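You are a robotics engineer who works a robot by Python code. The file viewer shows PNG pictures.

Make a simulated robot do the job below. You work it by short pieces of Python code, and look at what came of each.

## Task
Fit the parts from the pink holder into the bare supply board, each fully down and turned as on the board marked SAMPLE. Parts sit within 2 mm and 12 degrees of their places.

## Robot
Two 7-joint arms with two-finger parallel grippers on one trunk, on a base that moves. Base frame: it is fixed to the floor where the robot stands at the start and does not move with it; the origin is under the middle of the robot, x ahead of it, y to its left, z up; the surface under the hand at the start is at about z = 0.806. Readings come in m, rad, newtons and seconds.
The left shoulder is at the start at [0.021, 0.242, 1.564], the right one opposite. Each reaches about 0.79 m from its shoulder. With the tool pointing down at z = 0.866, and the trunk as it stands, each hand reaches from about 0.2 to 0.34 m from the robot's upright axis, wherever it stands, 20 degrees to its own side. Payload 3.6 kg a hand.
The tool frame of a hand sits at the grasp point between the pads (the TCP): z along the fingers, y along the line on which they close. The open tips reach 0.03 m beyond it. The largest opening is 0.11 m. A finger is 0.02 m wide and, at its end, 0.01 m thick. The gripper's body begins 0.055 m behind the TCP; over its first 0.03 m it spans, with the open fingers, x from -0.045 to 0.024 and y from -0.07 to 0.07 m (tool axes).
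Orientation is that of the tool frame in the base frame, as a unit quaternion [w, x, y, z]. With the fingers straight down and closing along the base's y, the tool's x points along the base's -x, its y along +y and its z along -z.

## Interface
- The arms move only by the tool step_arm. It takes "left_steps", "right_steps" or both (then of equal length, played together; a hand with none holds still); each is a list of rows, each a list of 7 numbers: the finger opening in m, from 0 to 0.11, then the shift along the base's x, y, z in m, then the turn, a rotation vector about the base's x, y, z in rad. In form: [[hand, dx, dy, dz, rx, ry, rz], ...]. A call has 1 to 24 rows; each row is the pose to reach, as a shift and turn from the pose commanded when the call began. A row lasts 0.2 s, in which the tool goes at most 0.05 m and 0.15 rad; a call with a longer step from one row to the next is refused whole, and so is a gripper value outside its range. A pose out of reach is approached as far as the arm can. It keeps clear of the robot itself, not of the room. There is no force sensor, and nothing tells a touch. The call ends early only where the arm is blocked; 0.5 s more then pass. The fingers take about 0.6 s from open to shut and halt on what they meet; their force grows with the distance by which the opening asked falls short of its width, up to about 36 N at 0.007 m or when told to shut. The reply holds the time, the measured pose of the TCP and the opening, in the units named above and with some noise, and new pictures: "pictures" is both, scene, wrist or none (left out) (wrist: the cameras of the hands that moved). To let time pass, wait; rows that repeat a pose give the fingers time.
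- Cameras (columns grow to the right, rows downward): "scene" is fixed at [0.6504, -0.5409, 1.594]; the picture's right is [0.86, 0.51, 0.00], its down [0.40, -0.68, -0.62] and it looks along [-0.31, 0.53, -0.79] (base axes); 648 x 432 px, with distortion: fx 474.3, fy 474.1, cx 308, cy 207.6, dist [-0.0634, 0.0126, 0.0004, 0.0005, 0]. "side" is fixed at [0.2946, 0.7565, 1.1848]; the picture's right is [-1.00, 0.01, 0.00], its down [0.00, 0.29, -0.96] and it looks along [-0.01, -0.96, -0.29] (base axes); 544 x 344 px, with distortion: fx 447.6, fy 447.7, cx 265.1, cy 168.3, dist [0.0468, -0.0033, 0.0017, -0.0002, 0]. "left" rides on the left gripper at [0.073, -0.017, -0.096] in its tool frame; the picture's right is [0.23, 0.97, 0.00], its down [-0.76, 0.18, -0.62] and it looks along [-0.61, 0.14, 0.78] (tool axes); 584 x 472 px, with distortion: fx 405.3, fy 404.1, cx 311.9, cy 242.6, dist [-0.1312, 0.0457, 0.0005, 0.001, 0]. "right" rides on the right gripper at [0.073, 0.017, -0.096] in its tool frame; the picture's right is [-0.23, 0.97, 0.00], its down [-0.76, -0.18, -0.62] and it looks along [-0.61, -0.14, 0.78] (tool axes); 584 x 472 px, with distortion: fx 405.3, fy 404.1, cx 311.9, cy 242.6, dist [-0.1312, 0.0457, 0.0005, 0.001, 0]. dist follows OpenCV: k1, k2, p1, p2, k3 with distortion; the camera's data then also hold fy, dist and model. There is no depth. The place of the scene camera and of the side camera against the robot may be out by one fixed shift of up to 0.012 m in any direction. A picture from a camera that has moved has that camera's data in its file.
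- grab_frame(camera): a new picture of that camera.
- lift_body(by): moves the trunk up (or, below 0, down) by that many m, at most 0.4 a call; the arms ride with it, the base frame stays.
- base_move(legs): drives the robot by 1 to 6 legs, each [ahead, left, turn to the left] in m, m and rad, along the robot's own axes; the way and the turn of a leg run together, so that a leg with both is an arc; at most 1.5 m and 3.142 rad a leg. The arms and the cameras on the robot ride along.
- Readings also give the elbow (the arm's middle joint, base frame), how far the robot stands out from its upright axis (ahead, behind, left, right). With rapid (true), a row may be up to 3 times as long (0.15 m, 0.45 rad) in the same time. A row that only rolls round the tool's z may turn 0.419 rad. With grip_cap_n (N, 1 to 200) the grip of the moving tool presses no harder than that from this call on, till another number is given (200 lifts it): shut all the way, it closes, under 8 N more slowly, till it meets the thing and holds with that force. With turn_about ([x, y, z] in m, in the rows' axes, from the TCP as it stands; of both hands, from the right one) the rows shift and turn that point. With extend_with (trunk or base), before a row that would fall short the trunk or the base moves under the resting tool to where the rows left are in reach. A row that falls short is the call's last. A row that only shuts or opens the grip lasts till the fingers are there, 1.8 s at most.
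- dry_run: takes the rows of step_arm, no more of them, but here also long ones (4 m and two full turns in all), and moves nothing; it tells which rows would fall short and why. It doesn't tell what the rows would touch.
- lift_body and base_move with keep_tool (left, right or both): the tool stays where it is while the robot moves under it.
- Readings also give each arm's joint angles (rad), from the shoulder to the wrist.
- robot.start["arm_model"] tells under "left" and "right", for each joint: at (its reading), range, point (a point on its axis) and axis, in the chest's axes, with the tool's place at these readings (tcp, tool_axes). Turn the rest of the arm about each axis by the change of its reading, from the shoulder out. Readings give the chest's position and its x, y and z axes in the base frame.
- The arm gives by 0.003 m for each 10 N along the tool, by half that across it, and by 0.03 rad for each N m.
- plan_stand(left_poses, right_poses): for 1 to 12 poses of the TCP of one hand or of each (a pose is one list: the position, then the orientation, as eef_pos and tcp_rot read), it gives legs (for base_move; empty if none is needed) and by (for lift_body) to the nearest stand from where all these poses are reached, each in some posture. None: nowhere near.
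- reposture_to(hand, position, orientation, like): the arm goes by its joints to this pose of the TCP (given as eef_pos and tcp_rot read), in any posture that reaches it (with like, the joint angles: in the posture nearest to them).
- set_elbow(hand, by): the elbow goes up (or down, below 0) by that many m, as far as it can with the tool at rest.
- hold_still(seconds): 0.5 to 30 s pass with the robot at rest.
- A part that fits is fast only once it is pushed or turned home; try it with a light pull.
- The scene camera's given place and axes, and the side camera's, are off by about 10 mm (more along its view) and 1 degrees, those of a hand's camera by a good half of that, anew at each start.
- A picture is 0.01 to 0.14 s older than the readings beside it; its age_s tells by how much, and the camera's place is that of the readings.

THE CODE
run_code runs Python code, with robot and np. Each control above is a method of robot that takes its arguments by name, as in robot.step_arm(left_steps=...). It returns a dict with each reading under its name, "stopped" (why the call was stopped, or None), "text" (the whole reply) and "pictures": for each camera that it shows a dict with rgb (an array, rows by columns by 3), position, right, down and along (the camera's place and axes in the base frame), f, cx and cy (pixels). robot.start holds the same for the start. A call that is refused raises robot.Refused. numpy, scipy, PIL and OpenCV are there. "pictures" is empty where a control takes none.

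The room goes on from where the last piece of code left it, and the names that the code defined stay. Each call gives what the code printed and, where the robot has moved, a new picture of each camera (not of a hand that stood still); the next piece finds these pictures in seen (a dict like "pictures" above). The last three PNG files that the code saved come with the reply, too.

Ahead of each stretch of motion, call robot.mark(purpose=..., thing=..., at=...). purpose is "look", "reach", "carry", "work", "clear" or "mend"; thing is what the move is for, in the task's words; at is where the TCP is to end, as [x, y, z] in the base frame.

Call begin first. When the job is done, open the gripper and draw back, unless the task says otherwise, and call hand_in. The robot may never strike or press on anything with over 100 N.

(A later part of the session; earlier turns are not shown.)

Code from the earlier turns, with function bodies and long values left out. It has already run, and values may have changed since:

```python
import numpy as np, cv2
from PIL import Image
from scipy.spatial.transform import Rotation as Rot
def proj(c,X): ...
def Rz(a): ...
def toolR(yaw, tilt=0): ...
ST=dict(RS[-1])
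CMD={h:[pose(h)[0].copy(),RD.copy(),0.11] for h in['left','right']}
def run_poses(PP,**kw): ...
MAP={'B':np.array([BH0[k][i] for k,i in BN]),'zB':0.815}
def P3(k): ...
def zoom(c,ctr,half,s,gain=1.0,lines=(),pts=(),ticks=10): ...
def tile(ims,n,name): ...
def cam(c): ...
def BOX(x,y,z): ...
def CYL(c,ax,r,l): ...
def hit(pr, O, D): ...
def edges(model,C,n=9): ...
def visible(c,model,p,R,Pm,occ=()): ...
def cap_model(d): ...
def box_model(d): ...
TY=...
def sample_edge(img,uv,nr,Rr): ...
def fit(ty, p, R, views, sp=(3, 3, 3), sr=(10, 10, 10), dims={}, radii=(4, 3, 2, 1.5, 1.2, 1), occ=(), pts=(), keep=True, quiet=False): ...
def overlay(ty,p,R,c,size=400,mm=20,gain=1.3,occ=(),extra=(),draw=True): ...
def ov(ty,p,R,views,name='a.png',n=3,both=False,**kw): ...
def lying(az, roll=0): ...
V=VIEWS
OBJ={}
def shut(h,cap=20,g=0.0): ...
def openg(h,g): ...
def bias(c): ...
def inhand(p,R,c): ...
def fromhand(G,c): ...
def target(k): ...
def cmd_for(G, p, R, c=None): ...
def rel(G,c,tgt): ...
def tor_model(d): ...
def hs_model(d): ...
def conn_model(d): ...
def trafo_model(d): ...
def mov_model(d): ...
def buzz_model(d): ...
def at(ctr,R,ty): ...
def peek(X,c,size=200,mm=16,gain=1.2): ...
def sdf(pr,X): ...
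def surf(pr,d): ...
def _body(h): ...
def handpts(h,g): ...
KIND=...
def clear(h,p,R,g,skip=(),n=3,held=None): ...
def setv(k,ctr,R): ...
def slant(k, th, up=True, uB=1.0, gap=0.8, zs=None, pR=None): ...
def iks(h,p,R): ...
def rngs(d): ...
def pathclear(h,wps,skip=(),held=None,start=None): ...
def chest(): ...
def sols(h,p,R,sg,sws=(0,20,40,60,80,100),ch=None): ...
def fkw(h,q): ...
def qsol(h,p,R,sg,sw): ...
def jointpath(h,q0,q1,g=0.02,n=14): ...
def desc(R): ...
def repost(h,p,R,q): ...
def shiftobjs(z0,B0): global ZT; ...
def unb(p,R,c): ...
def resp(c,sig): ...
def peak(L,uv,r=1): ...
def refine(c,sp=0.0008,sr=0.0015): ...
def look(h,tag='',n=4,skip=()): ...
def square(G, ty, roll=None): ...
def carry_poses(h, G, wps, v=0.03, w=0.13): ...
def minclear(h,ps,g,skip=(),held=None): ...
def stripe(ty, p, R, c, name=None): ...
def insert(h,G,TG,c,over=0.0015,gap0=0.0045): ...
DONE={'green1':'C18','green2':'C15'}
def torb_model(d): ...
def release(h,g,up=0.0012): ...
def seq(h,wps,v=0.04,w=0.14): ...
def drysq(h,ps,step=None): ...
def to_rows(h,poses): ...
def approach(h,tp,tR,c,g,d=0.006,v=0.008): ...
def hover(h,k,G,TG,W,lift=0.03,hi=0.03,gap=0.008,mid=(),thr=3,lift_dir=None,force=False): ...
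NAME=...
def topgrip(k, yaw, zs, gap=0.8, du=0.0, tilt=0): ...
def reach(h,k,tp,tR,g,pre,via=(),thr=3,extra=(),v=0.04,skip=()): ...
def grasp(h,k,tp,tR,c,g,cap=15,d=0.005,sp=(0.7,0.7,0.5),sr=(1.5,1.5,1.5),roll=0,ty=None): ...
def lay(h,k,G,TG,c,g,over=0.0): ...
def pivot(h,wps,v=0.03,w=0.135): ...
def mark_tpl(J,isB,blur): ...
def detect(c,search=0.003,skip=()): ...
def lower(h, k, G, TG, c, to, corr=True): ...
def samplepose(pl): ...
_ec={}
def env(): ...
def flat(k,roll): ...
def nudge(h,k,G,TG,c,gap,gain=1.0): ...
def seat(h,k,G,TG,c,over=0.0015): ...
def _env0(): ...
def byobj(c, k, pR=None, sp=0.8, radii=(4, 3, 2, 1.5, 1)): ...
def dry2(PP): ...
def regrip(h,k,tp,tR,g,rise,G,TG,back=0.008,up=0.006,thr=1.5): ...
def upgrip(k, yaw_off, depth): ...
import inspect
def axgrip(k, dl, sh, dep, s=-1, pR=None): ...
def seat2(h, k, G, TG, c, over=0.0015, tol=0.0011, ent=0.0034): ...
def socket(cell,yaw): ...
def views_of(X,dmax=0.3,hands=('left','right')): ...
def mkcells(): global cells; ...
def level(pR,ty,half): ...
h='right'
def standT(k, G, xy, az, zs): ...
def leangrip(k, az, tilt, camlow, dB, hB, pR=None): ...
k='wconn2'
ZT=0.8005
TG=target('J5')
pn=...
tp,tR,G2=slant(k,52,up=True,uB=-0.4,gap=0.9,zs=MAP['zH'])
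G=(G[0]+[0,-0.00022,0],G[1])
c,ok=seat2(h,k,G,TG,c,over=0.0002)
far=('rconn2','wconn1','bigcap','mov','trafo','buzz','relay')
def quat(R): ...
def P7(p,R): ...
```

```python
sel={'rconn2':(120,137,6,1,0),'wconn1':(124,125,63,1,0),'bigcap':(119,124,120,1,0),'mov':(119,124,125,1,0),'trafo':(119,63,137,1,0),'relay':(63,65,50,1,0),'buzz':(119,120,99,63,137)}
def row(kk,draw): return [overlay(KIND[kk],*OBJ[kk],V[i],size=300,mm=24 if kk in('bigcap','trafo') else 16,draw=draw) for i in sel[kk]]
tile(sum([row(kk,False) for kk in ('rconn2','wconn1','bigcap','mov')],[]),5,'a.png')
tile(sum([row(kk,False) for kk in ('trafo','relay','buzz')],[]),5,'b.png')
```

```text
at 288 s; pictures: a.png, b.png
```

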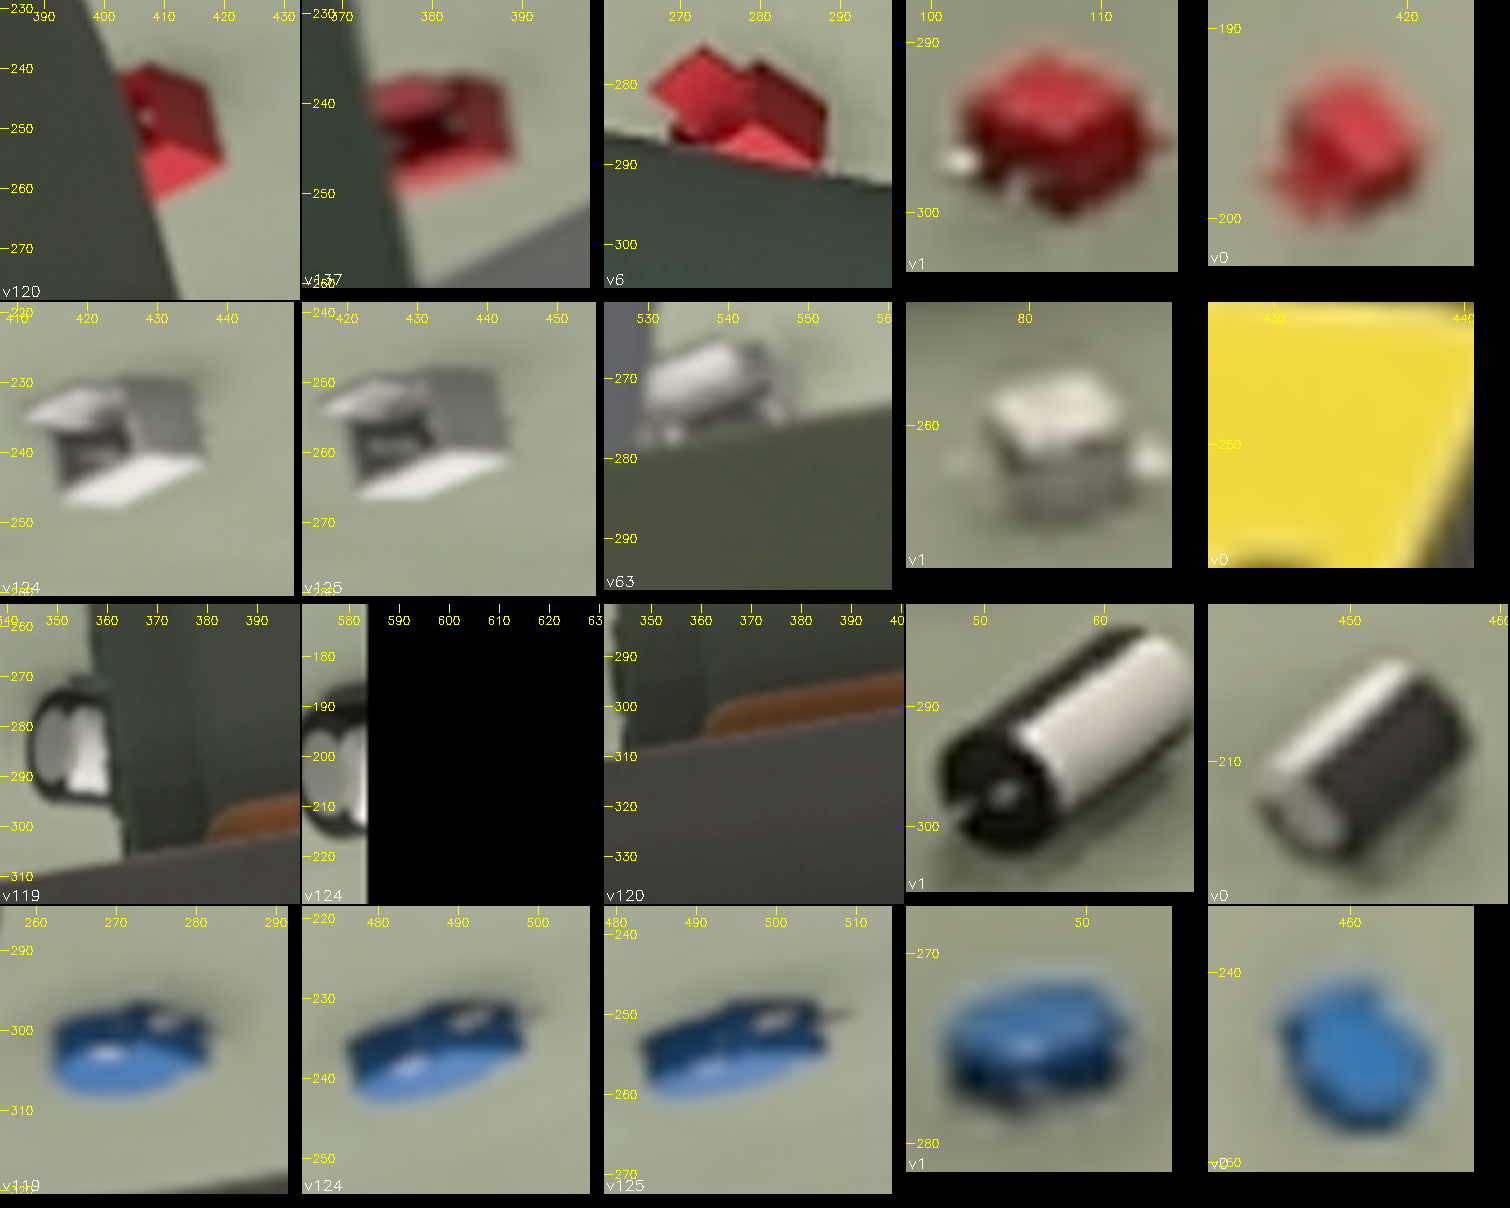

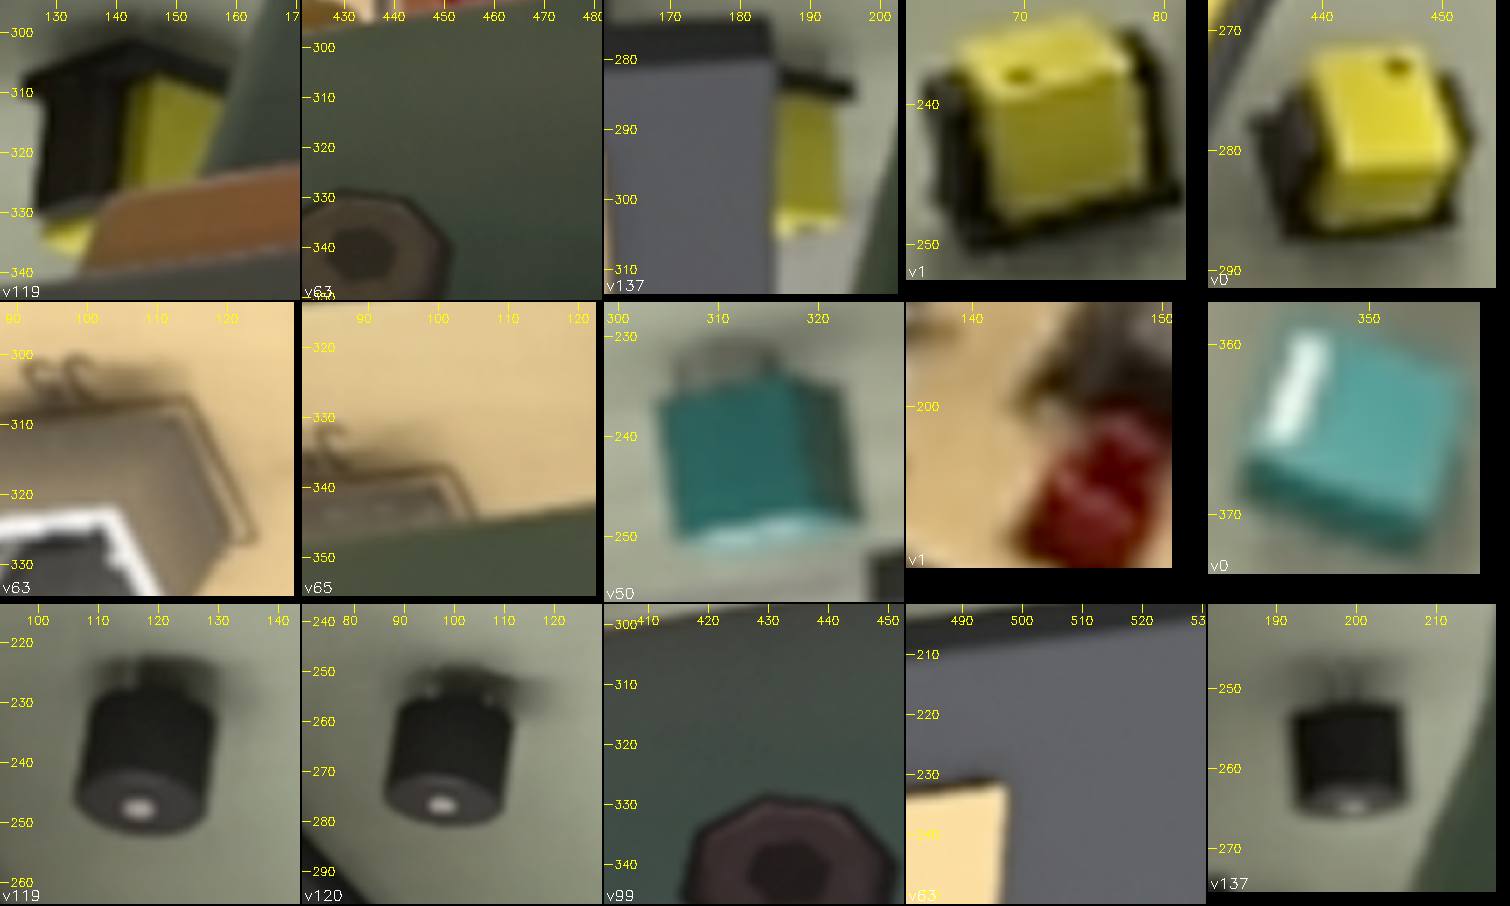

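```python
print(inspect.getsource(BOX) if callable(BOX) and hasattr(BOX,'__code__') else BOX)
print(TY['mov']['f'](TY['mov']['d']), TY['mov'].keys())
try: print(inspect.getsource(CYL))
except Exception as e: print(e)
F={}
def lie(kk,ctr,az,roll,zc): return at(np.r_[ctr,ZT+zc*1e-3],lying(az,roll),KIND[kk])
F['rconn2']=fit('conn',*lie('rconn2',(0.533,0.129),-135,-90,4.3),[V[i] for i in (120,137,6,1,0)],sp=(3,3,.2),sr=(.3,12,.3),radii=(4,3,2,1.5,1))
F['wconn1']=fit('conn',*lie('wconn1',(0.615,0.016),-135,-90,4.3),[V[i] for i in (124,125,1)],sp=(3,3,.2),sr=(.3,15,.3),radii=(4,3,2,1.5,1))
p,R=OBJ['bigcap']
for rl in range(0,360,30): print(rl,np.round(-lying(-110,rl)[:,0],2),end=' ')
```

```text
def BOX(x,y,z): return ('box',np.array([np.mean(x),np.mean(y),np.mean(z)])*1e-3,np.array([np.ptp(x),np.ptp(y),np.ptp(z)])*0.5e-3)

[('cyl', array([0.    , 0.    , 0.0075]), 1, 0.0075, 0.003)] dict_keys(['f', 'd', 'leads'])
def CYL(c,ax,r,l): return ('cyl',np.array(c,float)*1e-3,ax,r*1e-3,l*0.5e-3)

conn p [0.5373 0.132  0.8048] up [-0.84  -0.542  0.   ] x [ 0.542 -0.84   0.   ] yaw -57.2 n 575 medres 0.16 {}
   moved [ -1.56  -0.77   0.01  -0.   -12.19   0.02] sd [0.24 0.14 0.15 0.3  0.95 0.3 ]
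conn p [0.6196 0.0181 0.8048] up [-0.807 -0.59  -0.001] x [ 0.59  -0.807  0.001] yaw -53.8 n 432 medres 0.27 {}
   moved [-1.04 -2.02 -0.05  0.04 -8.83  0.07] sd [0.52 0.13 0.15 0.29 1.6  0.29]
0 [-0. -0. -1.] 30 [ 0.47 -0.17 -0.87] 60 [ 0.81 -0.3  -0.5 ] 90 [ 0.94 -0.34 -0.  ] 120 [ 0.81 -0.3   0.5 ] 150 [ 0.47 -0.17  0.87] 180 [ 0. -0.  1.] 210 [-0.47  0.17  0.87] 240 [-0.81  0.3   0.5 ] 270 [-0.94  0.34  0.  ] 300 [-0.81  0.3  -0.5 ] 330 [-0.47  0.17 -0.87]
at 288 s; pictures: none, as the robot has not moved
```

```python
F['bigcap']=fit('big',*lie('bigcap',(0.6096,0.126),-110,230,8.75),[V[i] for i in (119,1,0)],sp=(3,3,.4),sr=(6,6,10),dims={'D':1,'H':2},radii=(4,3,2,1.5,1))
TY['mov']['f']=lambda d:[CYL((0,0,d['H']-d['D']/2),1,d['D']/2,d['T']),BOX((-d['W']/2,d['W']/2),(-d['T']/2,d['T']/2),(0,d['B']))]
TY['mov']['d']={'D':14.0,'H':16.5,'T':5.0,'W':10.5,'B':5.0};_ec.clear()
F['mov']=fit('mov',*lie('mov',(0.655,0.059),-45,-90,2.5),[V[i] for i in (119,124,125,1,0)],sp=(3,3,.4),sr=(.3,15,.3),dims={'D':1,'H':1.5,'T':.7,'W':1.5},radii=(4,3,2,1.5,1))
F['buzz']=fit('buzz',*OBJ['buzz'],[V[i] for i in (119,120,137,138,1)],sp=(2,2,.5),sr=(3,3,.1),dims={'D':1,'H':1},radii=(3,2,1.5,1))
F['relay']=fit('relay',*OBJ['relay'],[V[i] for i in (50,0)],sp=(3,3,.3),sr=(.3,.3,10),dims={'X':1,'Y':1,'H':1},radii=(4,3,2,1.5,1))
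F['trafo']=fit('trafo',*OBJ['trafo'],[V[i] for i in (119,1,0,137)],sp=(3,3,.3),sr=(.3,.3,10),dims={'H':1,'x':1,'y':1,'cx':1,'cy':1,'ch':1},radii=(4,3,2,1.5,1),occ=[env()['stand']])
def row(kk,draw): return [overlay(KIND[kk],*F[kk],V[i],size=300,mm=24 if kk in('bigcap','trafo') else 16,draw=draw) for i in sel[kk]]
tile(sum([row(kk,True) for kk in ('rconn2','wconn1','bigcap','mov')],[]),5,'a.png')
tile(sum([row(kk,True) for kk in ('trafo','relay','buzz')],[]),5,'b.png')
```

```text
big p [0.6132 0.1387 0.8098] up [-0.242 -0.97  -0.019] x [ 0.794 -0.187 -0.578] yaw -13.2 n 287 medres 0.13 {'D': 16.78, 'H': 27.11}
   moved [ 0.13 -1.4   0.29 -2.78  5.42  4.62] sd [0.48 0.92 0.28 1.35 1.58 5.29 0.37 0.99]
mov p [0.651 0.063 0.803] up [ 0.659 -0.752 -0.001] x [0.752 0.659 0.   ] yaw 41.2 n 632 medres 0.16 {'D': 14.07, 'H': 14.94, 'T': 4.7, 'W': 9.64}
   moved [ 1.45 -2.19  0.    0.03 -3.78  0.01] sd [0.42 0.21 0.14 0.29 2.39 0.29 0.31 0.3  0.16 0.51]
buzz p [ 0.536  -0.0338  0.8049] up [-0.027  0.006  1.   ] x [1.    0.    0.027] yaw 0.0 n 328 medres 0.10 {'D': 11.55, 'H': 8.94}
   moved [ 0.07 -0.33  0.05 -0.33 -1.57  0.  ] sd [0.29 0.11 0.17 0.89 0.91 0.1  0.11 0.15]
relay p [ 0.5774 -0.2769  0.8058] up [-0. -0.  1.] x [-0.152  0.988  0.   ] yaw 98.8 n 163 medres 0.11 {'X': 14.66, 'Y': 18.66, 'H': 13.68}
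   moved [ 0.12  0.37 -0.32 -0.02 -0.01  8.76] sd [0.64 0.32 0.25 0.3  0.3  2.44 0.57 0.78 0.38]
trafo p [ 0.6552 -0.0439  0.8056] up [ 0. -0.  1.] x [ 0.587 -0.81  -0.   ] yaw -54.1 n 560 medres 0.11 {'H': 23.02, 'x': 20.18, 'y': 18.1, 'cx': 11.92, 'cy': 26.98, 'ch': 22.97}
   moved [ 0.55 -0.69 -0.04 -0.02  0.02 -4.09] sd [0.36 0.24 0.2  0.29 0.29 1.52 0.56 0.73 0.7  0.81 0.66 0.45]
at 288 s; pictures: a.png, b.png
```

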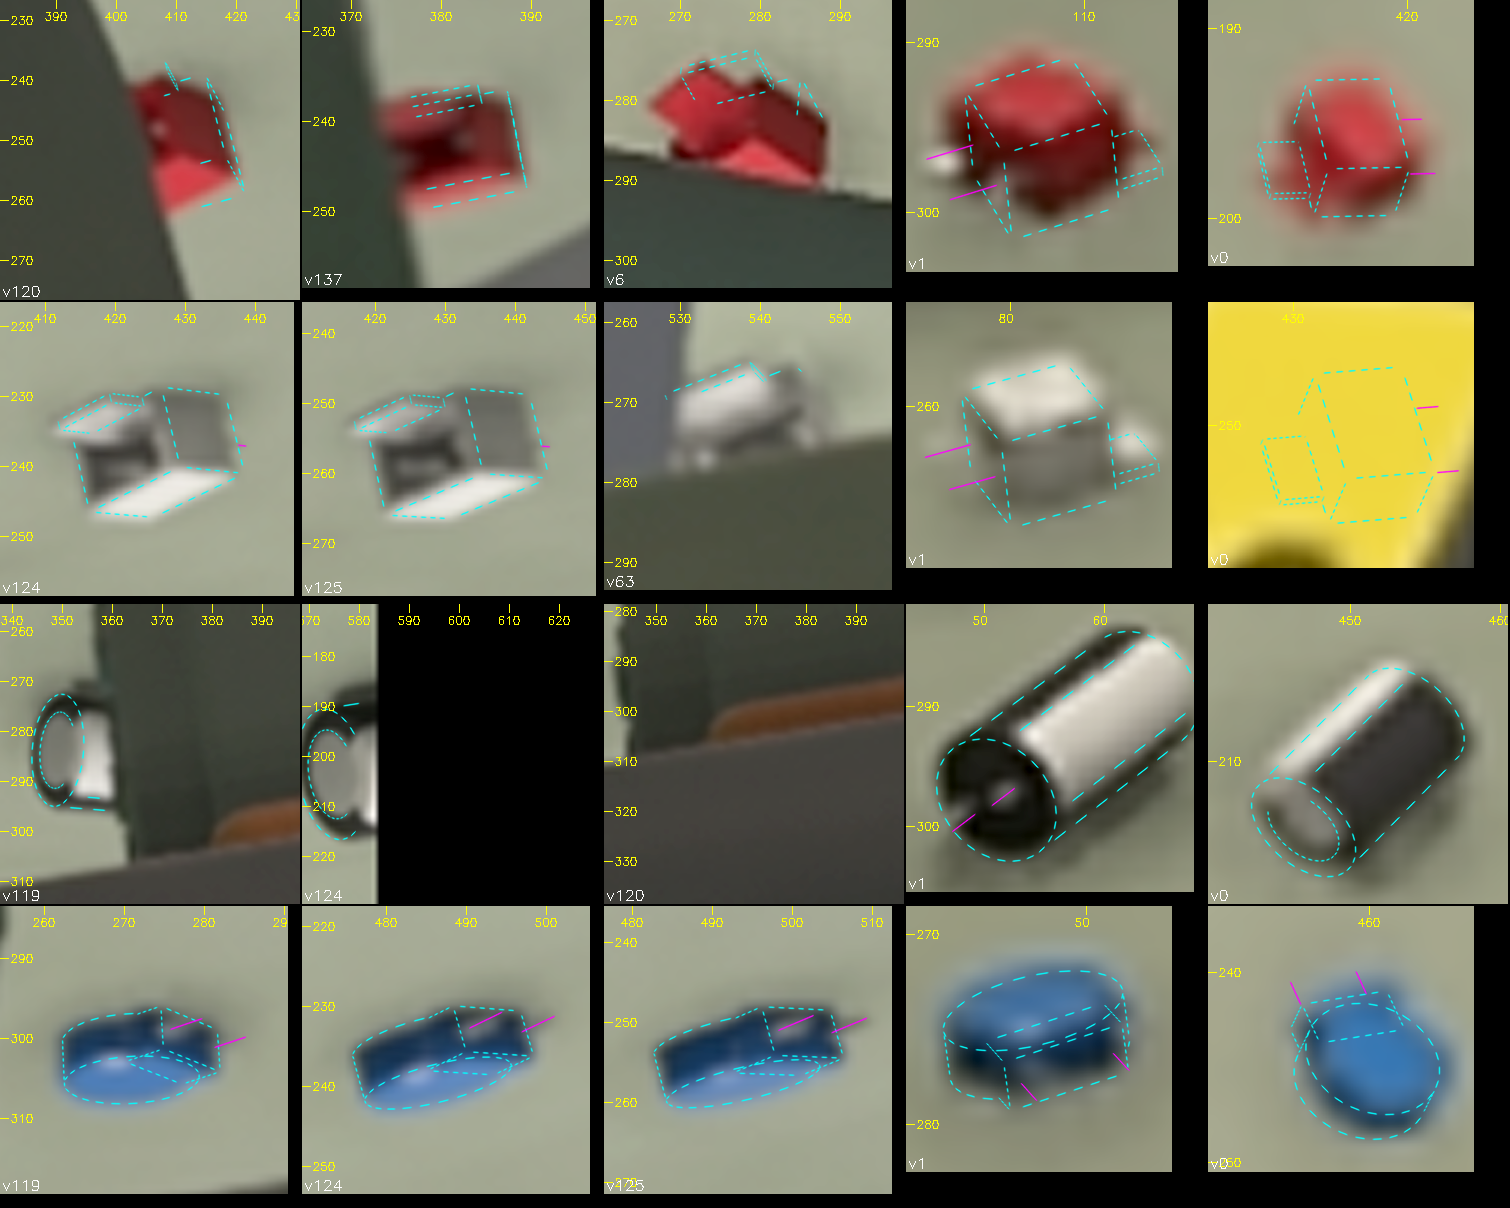

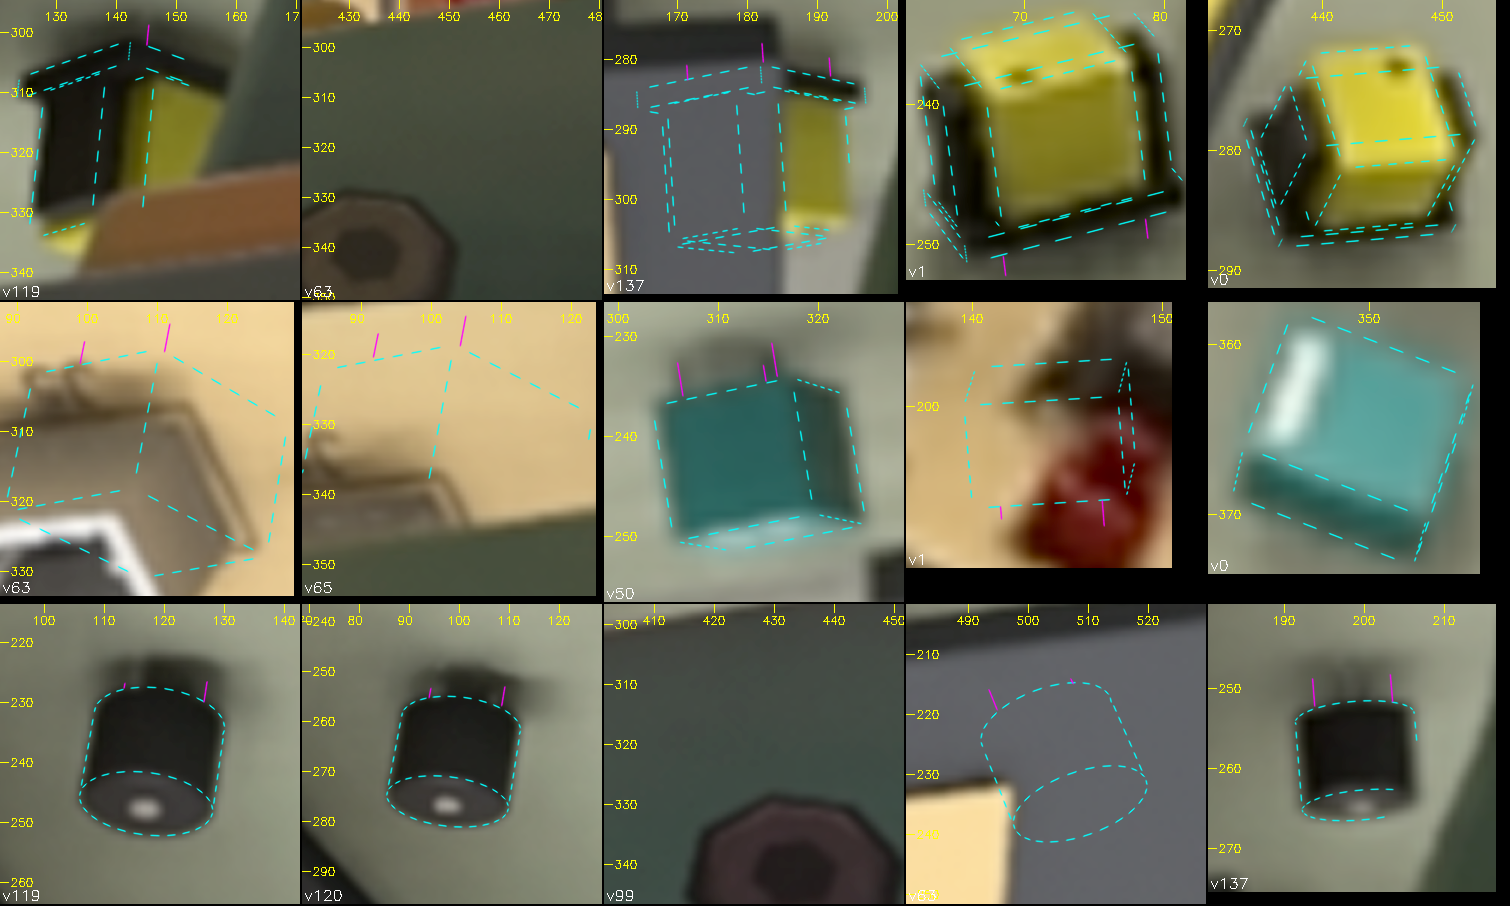

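```python
best=None
for az in (-105,-120):
    f_=fit('conn',*lie('rconn2',(0.533,0.129),az,-90,4.3),[V[i] for i in (120,137,6,1,0)],sp=(3,3,.2),sr=(.3,8,.3),radii=(3,2,1.5,1))
F['rconn2']=f_
for kk in far: OBJ[kk]=F[kk]
OBJ['buzz']=(F['buzz'][0],Rz(np.radians(90)))
ims=row('rconn2',True)
ims+=[overlay('buzz',*OBJ['buzz'],V[i],size=300,mm=11,gain=1.8,draw=d) for d in (True,False) for i in (119,137,138,140,1)]
tile(ims,5,'a.png')
```

```text
conn p [0.5364 0.1324 0.8047] up [-0.533 -0.846 -0.   ] x [ 0.846 -0.533  0.   ] yaw -32.2 n 474 medres 0.13 {}
   moved [ -0.3   -2.49  -0.14   0.   -17.18   0.03] sd [0.23 0.14 0.14 0.3  1.27 0.29]
conn p [0.5369 0.1324 0.8047] up [-0.607 -0.795 -0.   ] x [ 0.795 -0.607  0.   ] yaw -37.4 n 484 medres 0.11 {}
   moved [-0.29 -2.1  -0.13  0.   -7.38  0.01] sd [0.22 0.14 0.15 0.3  1.25 0.29]
at 288 s; pictures: a.png
```

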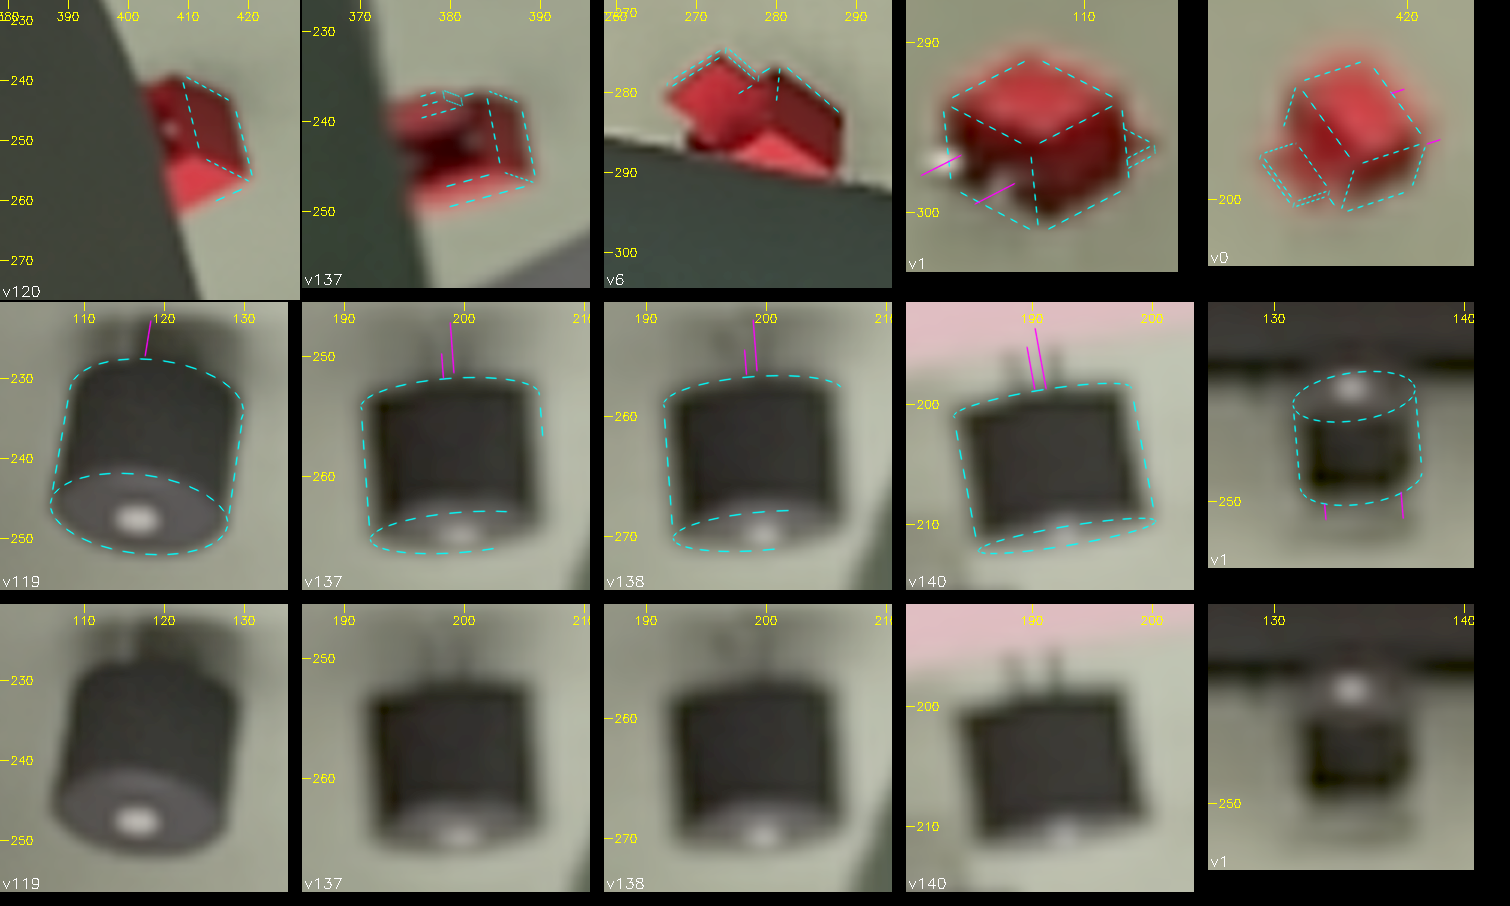

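```python
OBJ['buzz']=(F['buzz'][0],Rz(np.radians(29-90)))
print(list(env().keys()))
k='green3';TG=target('C14')
tp,tR,G_=slant(k,50,up=False,uB=3.5,gap=1.5,zs=ZT);ip,iR=cmd_for(G_,*TG)
print(clear('left',tp,tR,0.019,(k,),3),desc(tR),'|',clear('left',ip,iR,0.0155,(k,),3),desc(iR))
print(ST['left_joint angles']);sols('left',tp,tR,-1,(-20,0,30,60));print();sols('left',ip,iR,-1,(-20,0,30,60,90))
print(robot.start['arm_model']['left']['range'])
pk=np.array([0.34,-0.40,0.95]);sols('right',pk,toolR(60,10),-1,(20,60))
```

```text
['table', 'carrier', 'board', 'clamps', 'holder', 'standbase', 'stand', 'other', 'green2', 'green1', 'bridge', 'toroid', 'hs1', 'blue2', 'blue1', 'orange', 'rconn1', 'trafo', 'mov', 'wconn1', 'bigcap', 'rconn2', 'buzz', 'relay', 'hs2', 'wconn2', 'green3', 'brown']
[(1.5, 'f:table'), (12.1, 'f:holder'), (55.2, 'b:table')] lean az 154 tilt 50 cam az 154 | [(2.7, 'f:hs2'), (3.5, 'f:board'), (12.1, 'f:carrier')] lean az 104 tilt 40 cam az -76
[-0.005, 0.48, -0.363, 2.072, 1.278, -2.288, -0.201]
   sw -20 [-0.57  0.25 -0.53  1.82 -0.4  -0.39  0.55] m 0.58 elbow [-0.12  0.3   1.09]
   sw 0 [-0.39  0.46 -0.82  1.82 -0.65 -0.6   1.16] m 0.69 elbow [-0.07  0.36  1.08]
   sw 30 [ 0.02  0.64 -1.38  1.82 -0.6  -0.98  1.73] m 0.69 elbow [0.03 0.4  1.09]
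   sw 60 [ 0.51  0.59 -2.01  1.82 -0.37 -1.35  2.2 ] m 0.56 elbow [0.15 0.39 1.1 ]

   sw -20 [-0.07 -0.25 -0.55  1.41  0.6  -1.15  2.51] m 0.16 elbow [0.03 0.15 1.05]
   sw 0 [ 0.07 -0.08 -0.8   1.41  0.66 -1.05  2.76] m 0.25 elbow [0.06 0.2  1.04]
   sw 60 [ 0.67  0.14 -1.67  1.41  0.64 -0.68 -2.7 ] m 0.31 elbow [0.22 0.26 1.1 ]
   sw 90 [ 0.98  0.04 -2.11  1.41  0.41 -0.53 -2.07] m 0.44 elbow [0.28 0.23 1.16]
[[-1.15192, 2.96706], [-0.40143, 2.56563], [-2.56563, 2.56563], [0.03491, 2.51327], [-2.86234, 2.86234], [-2.86234, 2.86234], [-3.00197, 3.00197]]
   sw 20 [ 0.02  0.33  0.35  1.86  1.43 -2.4  -0.32] m 0.46 elbow [ 0.05 -0.35  1.06]
   sw 60 [-0.08  0.86 -0.05  1.86  1.53 -1.8  -0.25] m 0.66 elbow [ 0.04 -0.48  1.15]
at 288 s; pictures: none, as the robot has not moved
```

```python
tp,tR,G_=slant(k,50,up=True,uB=3.5,gap=1.5,zs=ZT);ip,iR=cmd_for(G_,*TG)
print(clear('left',tp,tR,0.020,(k,),3),desc(tR),'|',clear('left',ip,iR,0.0155,(k,),3),desc(iR))
pre=tp-0.012*tR[:,2]+[0,0,0.010]
PL=seq('left',[(np.array([0.25,0.17,0.90]),toolR(-150,-25),0.024),(pre+[-0.004,0.004,0.012],tR,0.021),(pre,tR,0.021)])
p_,R_,_=CMD['right'];sv=CMD['right'];CMD['right']=[p_+[0,0,0.0008],R_,0.017]
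pk=np.array([0.33,-0.38,0.94]);PR=seq('right',[(p_+[-0.008,0,0.022],R_,0.017),(pk,toolR(30,20),0.026)],v=0.03);CMD['right']=sv
print(len(PL),len(PR),minclear('left',PL,None),minclear('right',PR,None))
sv=CMD['left'];CMD['left']=[pre,tR,0.021];more=carry_poses('left',G_,[(tp,tR,None),(tp+[0,0,0.04],tR,None),(ip+[0,0,0.035],iR,None),(ip,iR,None)]);CMD['left']=sv
print(dry2({'left':PL+more,'right':PR}))
```

```text
[(1.5, 'f:table'), (11.9, 'f:holder'), (55.2, 'b:table')] lean az 154 tilt 50 cam az -26 | [(2.7, 'f:hs2'), (3.5, 'f:board'), (12.1, 'f:carrier')] lean az 104 tilt 40 cam az 104
18 8 [(12.2, 'f:green3', '18/18'), (19.2, 'f:table', '18/18'), (27.3, 'f:holder', '18/18'), (74.6, 'b:table', '18/18')] [(19.6, 'f:wconn2', '1/8'), (21.5, 'f:board', '1/8'), (29.7, 'f:carrier', '1/8'), (30.9, 'f:hs1', '1/8')]
dry: every row is in reach
True
at 288 s; pictures: scene, side
```

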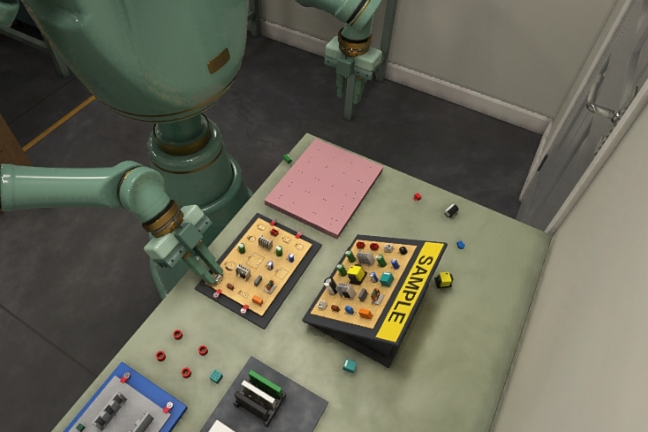

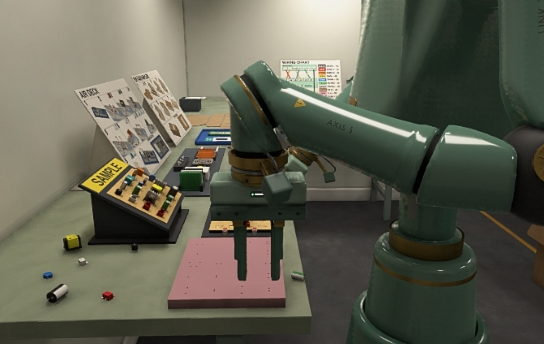

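```python
cl0=look('left','left parked')
robot.mark(purpose='clear',thing=NAME['wconn2'],at=[float(x) for x in pk])
release('right',0.017,up=0.0008);cr=look('right','wconn2 released',skip=('wconn2',))
pn=fit('conn',*OBJ['wconn2'],[cr],sp=(.3,.7,1),sr=(1.5,1.5,2),radii=(2,1.5,1));print('rel',np.round((pn[0]-OBJ['wconn2'][0])*1e3,2))
robot.mark(purpose='reach',thing=NAME[k],at=[float(x) for x in tp]);run_poses({'left':PL,'right':PR})
c=look('left',k+' pre')
tile([overlay('conn',*OBJ['wconn2'],cr,size=450,mm=14),overlay('conn',*OBJ['wconn2'],cr,size=450,mm=14,draw=False),overlay('green',*OBJ[k],c,size=450,mm=20)],3,'a.png')
```

```text
v160: no marks
right t 288.8 pos [ 0.2712 -0.2589  0.8426] err mm [ 0.2  0.2 -0.7] rot err deg [ 0.   -0.17  0.  ] grip 0.0171 q [-0.264, 0.806, -0.763, 1.976, -0.106, -1.005, 1.543] chest [0.0134, -0.0006, 1.3535]
v161 right 3 marks med 0.15 dp [-0.01  0.26  0.33] sd [0.54 0.13 0.26] true-cmd [ 0.2   0.43 -0.34] [ 0.   -0.18 -0.05]
conn p [ 0.2945 -0.2582  0.8135] up [-0.    -0.002  1.   ] x [0.006 1.    0.002] yaw 89.7 n 111 medres 0.26 {}
   moved [-0.05 -0.11 -0.11 -0.   -0.09 -0.34] sd [0.29 0.08 0.14 1.   1.   1.19]
rel [-0.05 -0.1  -0.11]
left t 293.4 pos [0.2083 0.0923 0.848 ] err mm [0.6 0.1 1.3] rot err deg [-0.35  0.11 -0.16] grip 0.0211 q [0.333, 0.679, -1.796, 1.913, -0.45, -1.262, -1.129] chest [0.0135, -0.0007, 1.3531]
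right t 293.4 pos [ 0.3299 -0.3806  0.9392] err mm [-0.1 -0.6 -0.8] rot err deg [ 0.18 -0.22  0.03] grip 0.0258 q [0.262, 1.382, -0.934, 1.997, 1.175, -0.805, 0.421] chest [0.0135, -0.0007, 1.3531]
v162 left 12 marks med 0.07 dp [0.05 0.77 0.29] sd [0.08 0.08 0.16] true-cmd [0.63 0.9  1.63] [-0.35  0.09 -0.05]
at 293 s; pictures: scene, right, left, side, a.png
```

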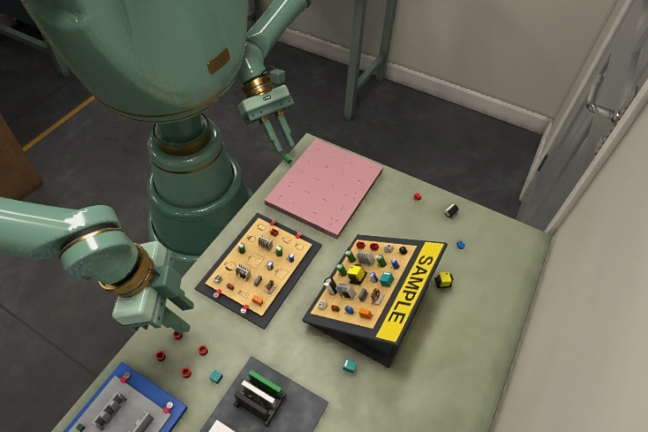

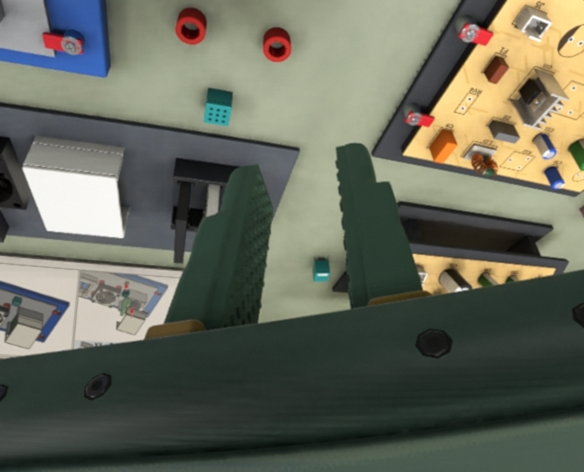

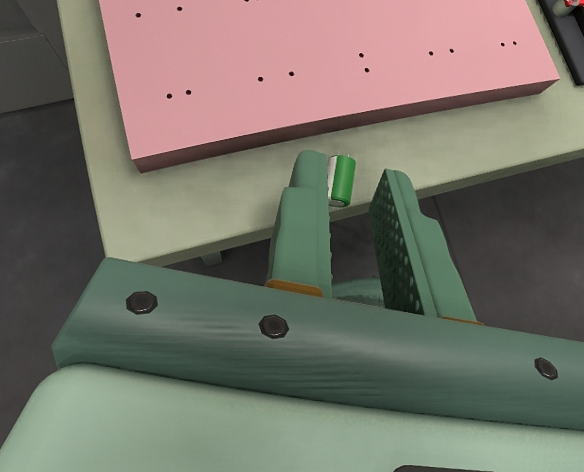

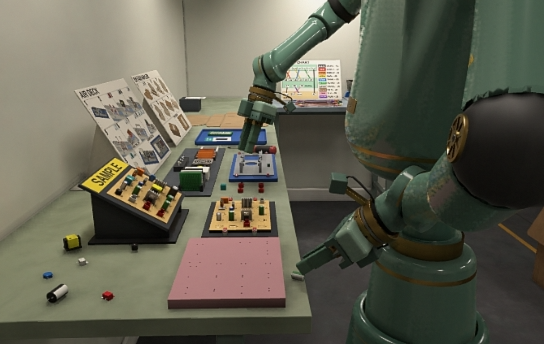

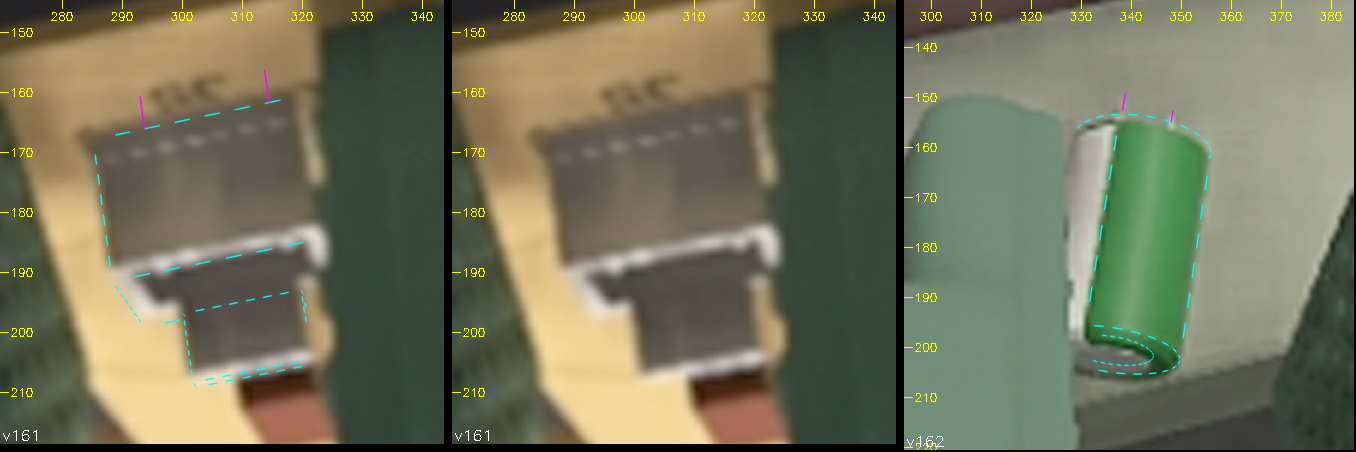

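```python
crp=look('right','right parked')
h='left';pn=fit('green',*OBJ[k],[c,V[142],V[144],V[149]],sp=(.5,.5,.2),sr=(1,1,4),radii=(2,1.5,1));OBJ[k]=pn
tp,tR,G_=slant(k,50,up=True,uB=3.5,gap=1.5,zs=ZT)
cg,G,G0=grasp(h,k,tp,tR,c,0.019,cap=20,d=0.006,sp=(.5,.5,.3),sr=(1,1,3),roll=None)
ov('green',*fromhand(G,cg),[cg],both=True,size=450,mm=18)
```

```text
v163 right 5 marks med 0.16 dp [-1.08  0.82  0.42] sd [0.32 0.34 0.41] true-cmd [-1.18  0.22 -0.38] [ 0.21 -0.2   0.06]
green p [0.2451 0.0736 0.8061] up [-0.896  0.444  0.001] x [-0.431 -0.869 -0.245] yaw -116.4 n 367 medres 0.25 {}
   moved [-0.32  0.2  -0.37 -0.08  0.06  0.33] sd [0.04 0.04 0.07 0.39 0.3  0.93]
left t 294.4 pos [0.2157 0.0877 0.8278] err mm [0.7 0.4 0.5] rot err deg [-0.19 -0.09 -0.14] grip 0.0192 q [0.337, 0.632, -1.791, 1.819, -0.468, -1.223, -1.11] chest [0.0137, -0.0009, 1.3531]
left t 295.5 pos [0.2168 0.0884 0.828 ] err mm [1.8 1.1 0.7] rot err deg [-0.16  0.06 -0.13] grip 0.011 q [0.335, 0.634, -1.791, 1.819, -0.468, -1.223, -1.11] chest [0.0135, -0.0008, 1.3531]
v164 left 10 marks med 0.05 dp [-1.6  -0.24  0.45] sd [0.08 0.06 0.15] true-cmd [0.19 0.83 1.12] [-0.19  0.06 -0.17]
green p [0.2442 0.0735 0.806 ] up [-0.894  0.447  0.   ] x [-0.435 -0.869 -0.235] yaw -116.6 n 37 medres 0.37 {}
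   moved [-0.74  0.12 -0.04  0.09 -0.09  0.58] sd [0.13 0.16 0.28 0.84 0.74 2.51]
tool off [-0.63  0.26  0.06] G [ 3.81  0.   39.32] G0 [ 4.29  0.   39.85]
at 296 s; pictures: scene, left, side, a.png
```

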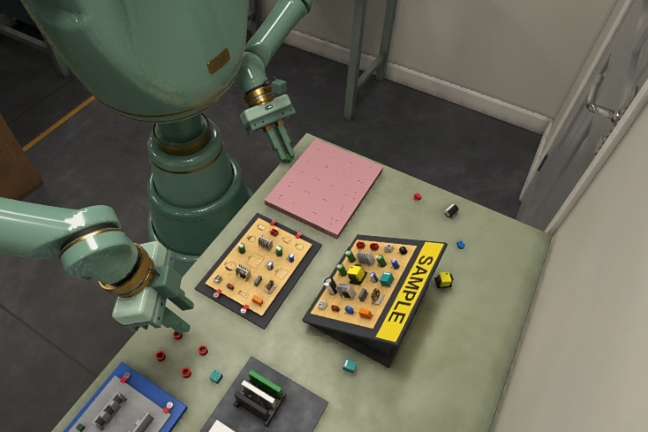

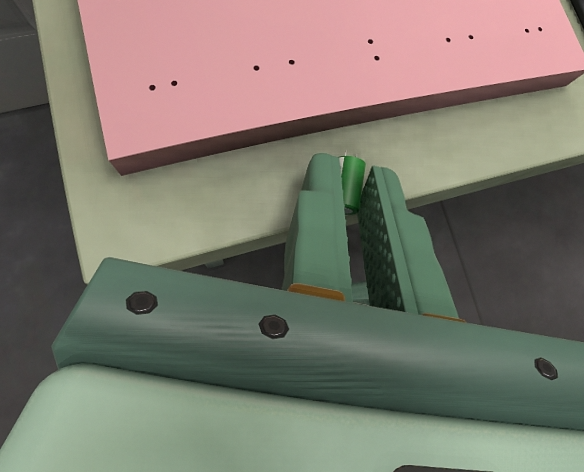

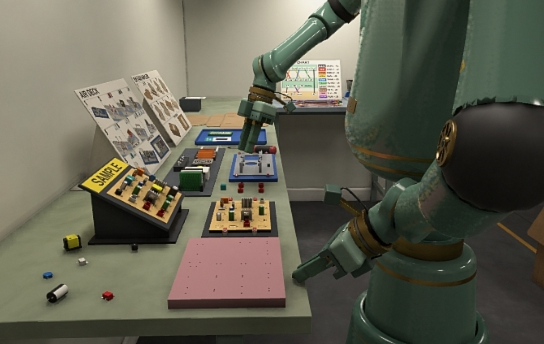

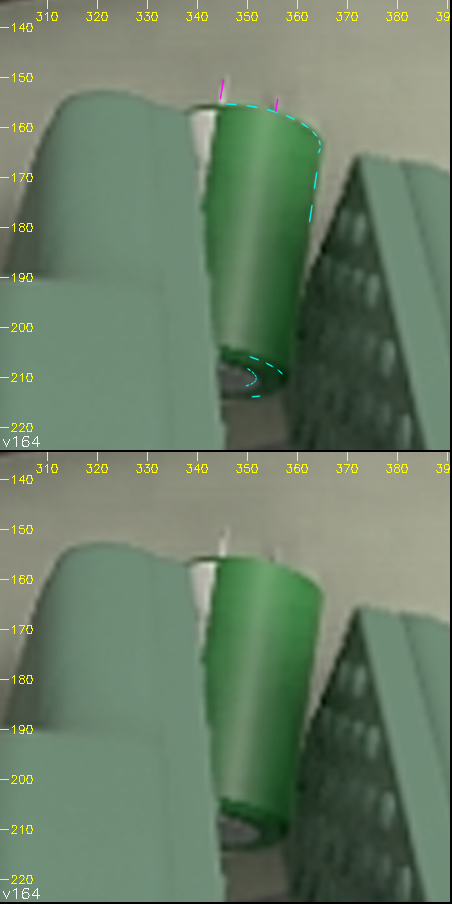

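```python
G=((G[0]*0.6+G0[0]*0.4),G0[1])
c=hover(h,k,G,TG,0.0115,lift=0.04,hi=0.032,gap=0.0066,thr=2.5)
if c is not None:
    rel(G,c,TG);print(ST['left_grip_width']);ov('green',*fromhand(G,c),[c],both=True,size=600,mm=18)
```

```text
22 lean az 104 tilt 40 cam az 104 [(4.7, 'f:hs2', '22/22'), (6.6, 'part:board', '22/22'), (10.0, 'f:board', '22/22'), (14.9, 'part:hs2', '22/22')]
dry: every row is in reach
left t 300.4 pos [ 0.2908 -0.1277  0.8521] err mm [ 0.7  0.7 -0.9] rot err deg [-0.06  0.18  0.03] grip 0.011 q [0.099, -0.047, -0.846, 1.438, 0.688, -1.066, -0.335] chest [0.0136, -0.0009, 1.3532]
v165: no marks
  part-target mm [0.59 0.64 5.67] deg [-0.1  0.2  0. ]
0.011
at 300 s; pictures: scene, left, side, a.png
```

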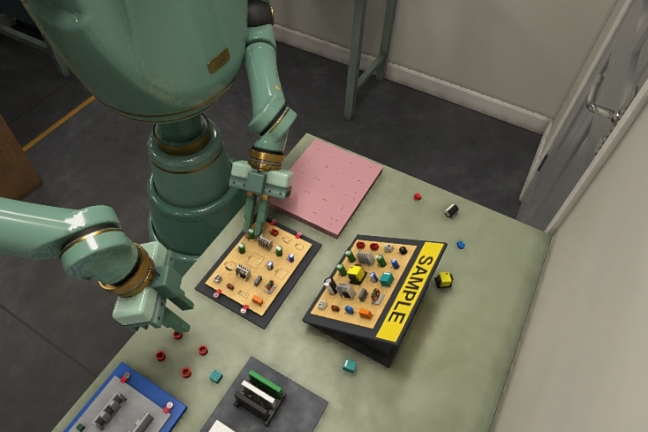

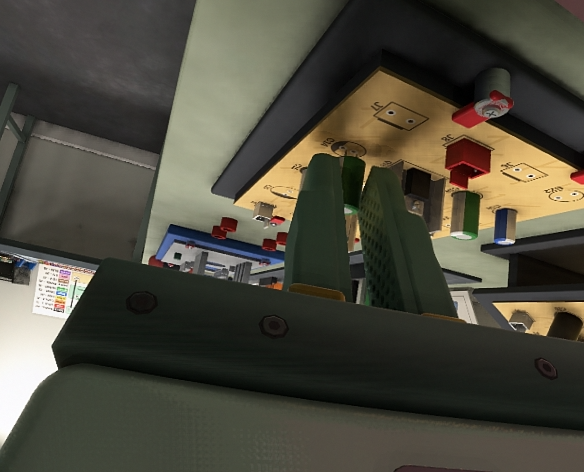

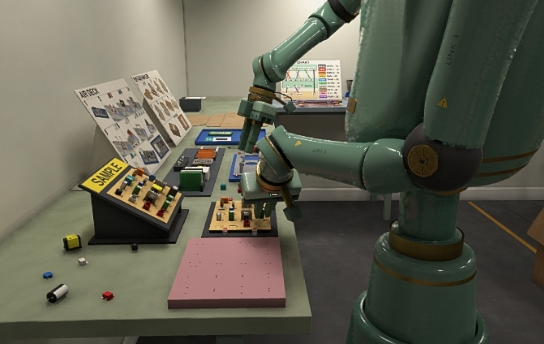

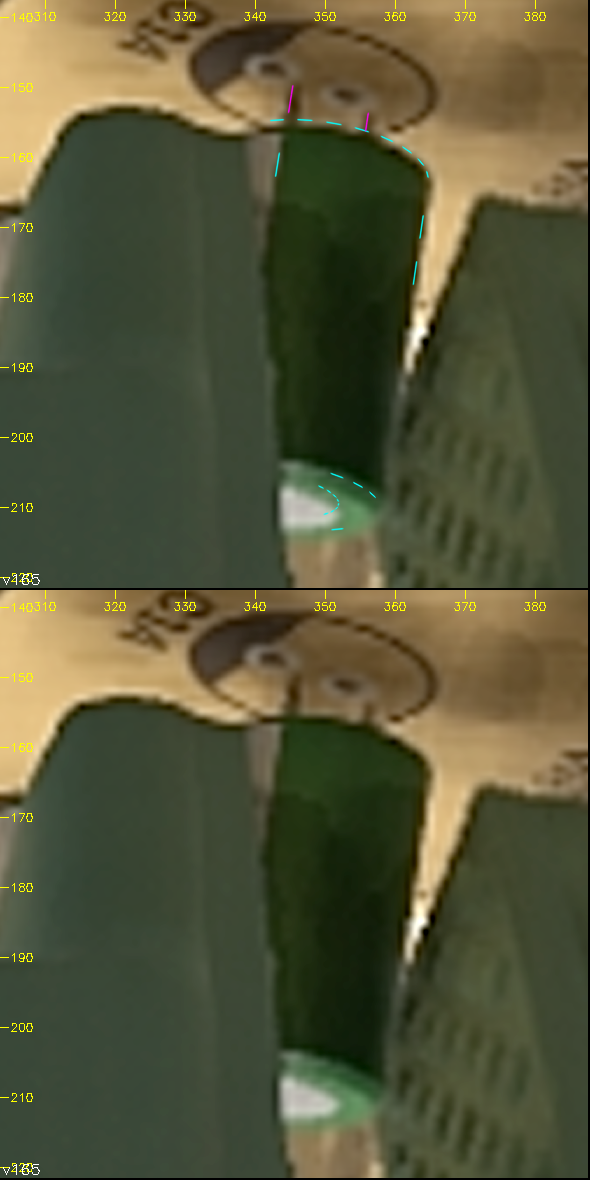

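```python
cc=cam(c);uv=proj(cc,P3('B'))
im=zoom(cc,(420,160),(160,70),5,1.0,pts=[u for u in uv if 260<u[0]<580 and 90<u[1]<230]);Image.fromarray(im).save('a.png')
E=env();X=P3('B');ok=visible(cc,[],np.zeros(3),np.eye(3),X+[0,0,1e-4],[E[k_] for k_ in OBJ if k_!=k]);print(np.round(uv[ok]))
```

```text
[[392. 112.]
 [412. 120.]
 [344. 147.]
 [355. 151.]
 [291. 190.]
 [286. 193.]
 [348. 194.]
 [448. 224.]
 [518. 169.]
 [531. 175.]
 [575. 193.]
 [558. 197.]]
at 300 s; pictures: a.png
```

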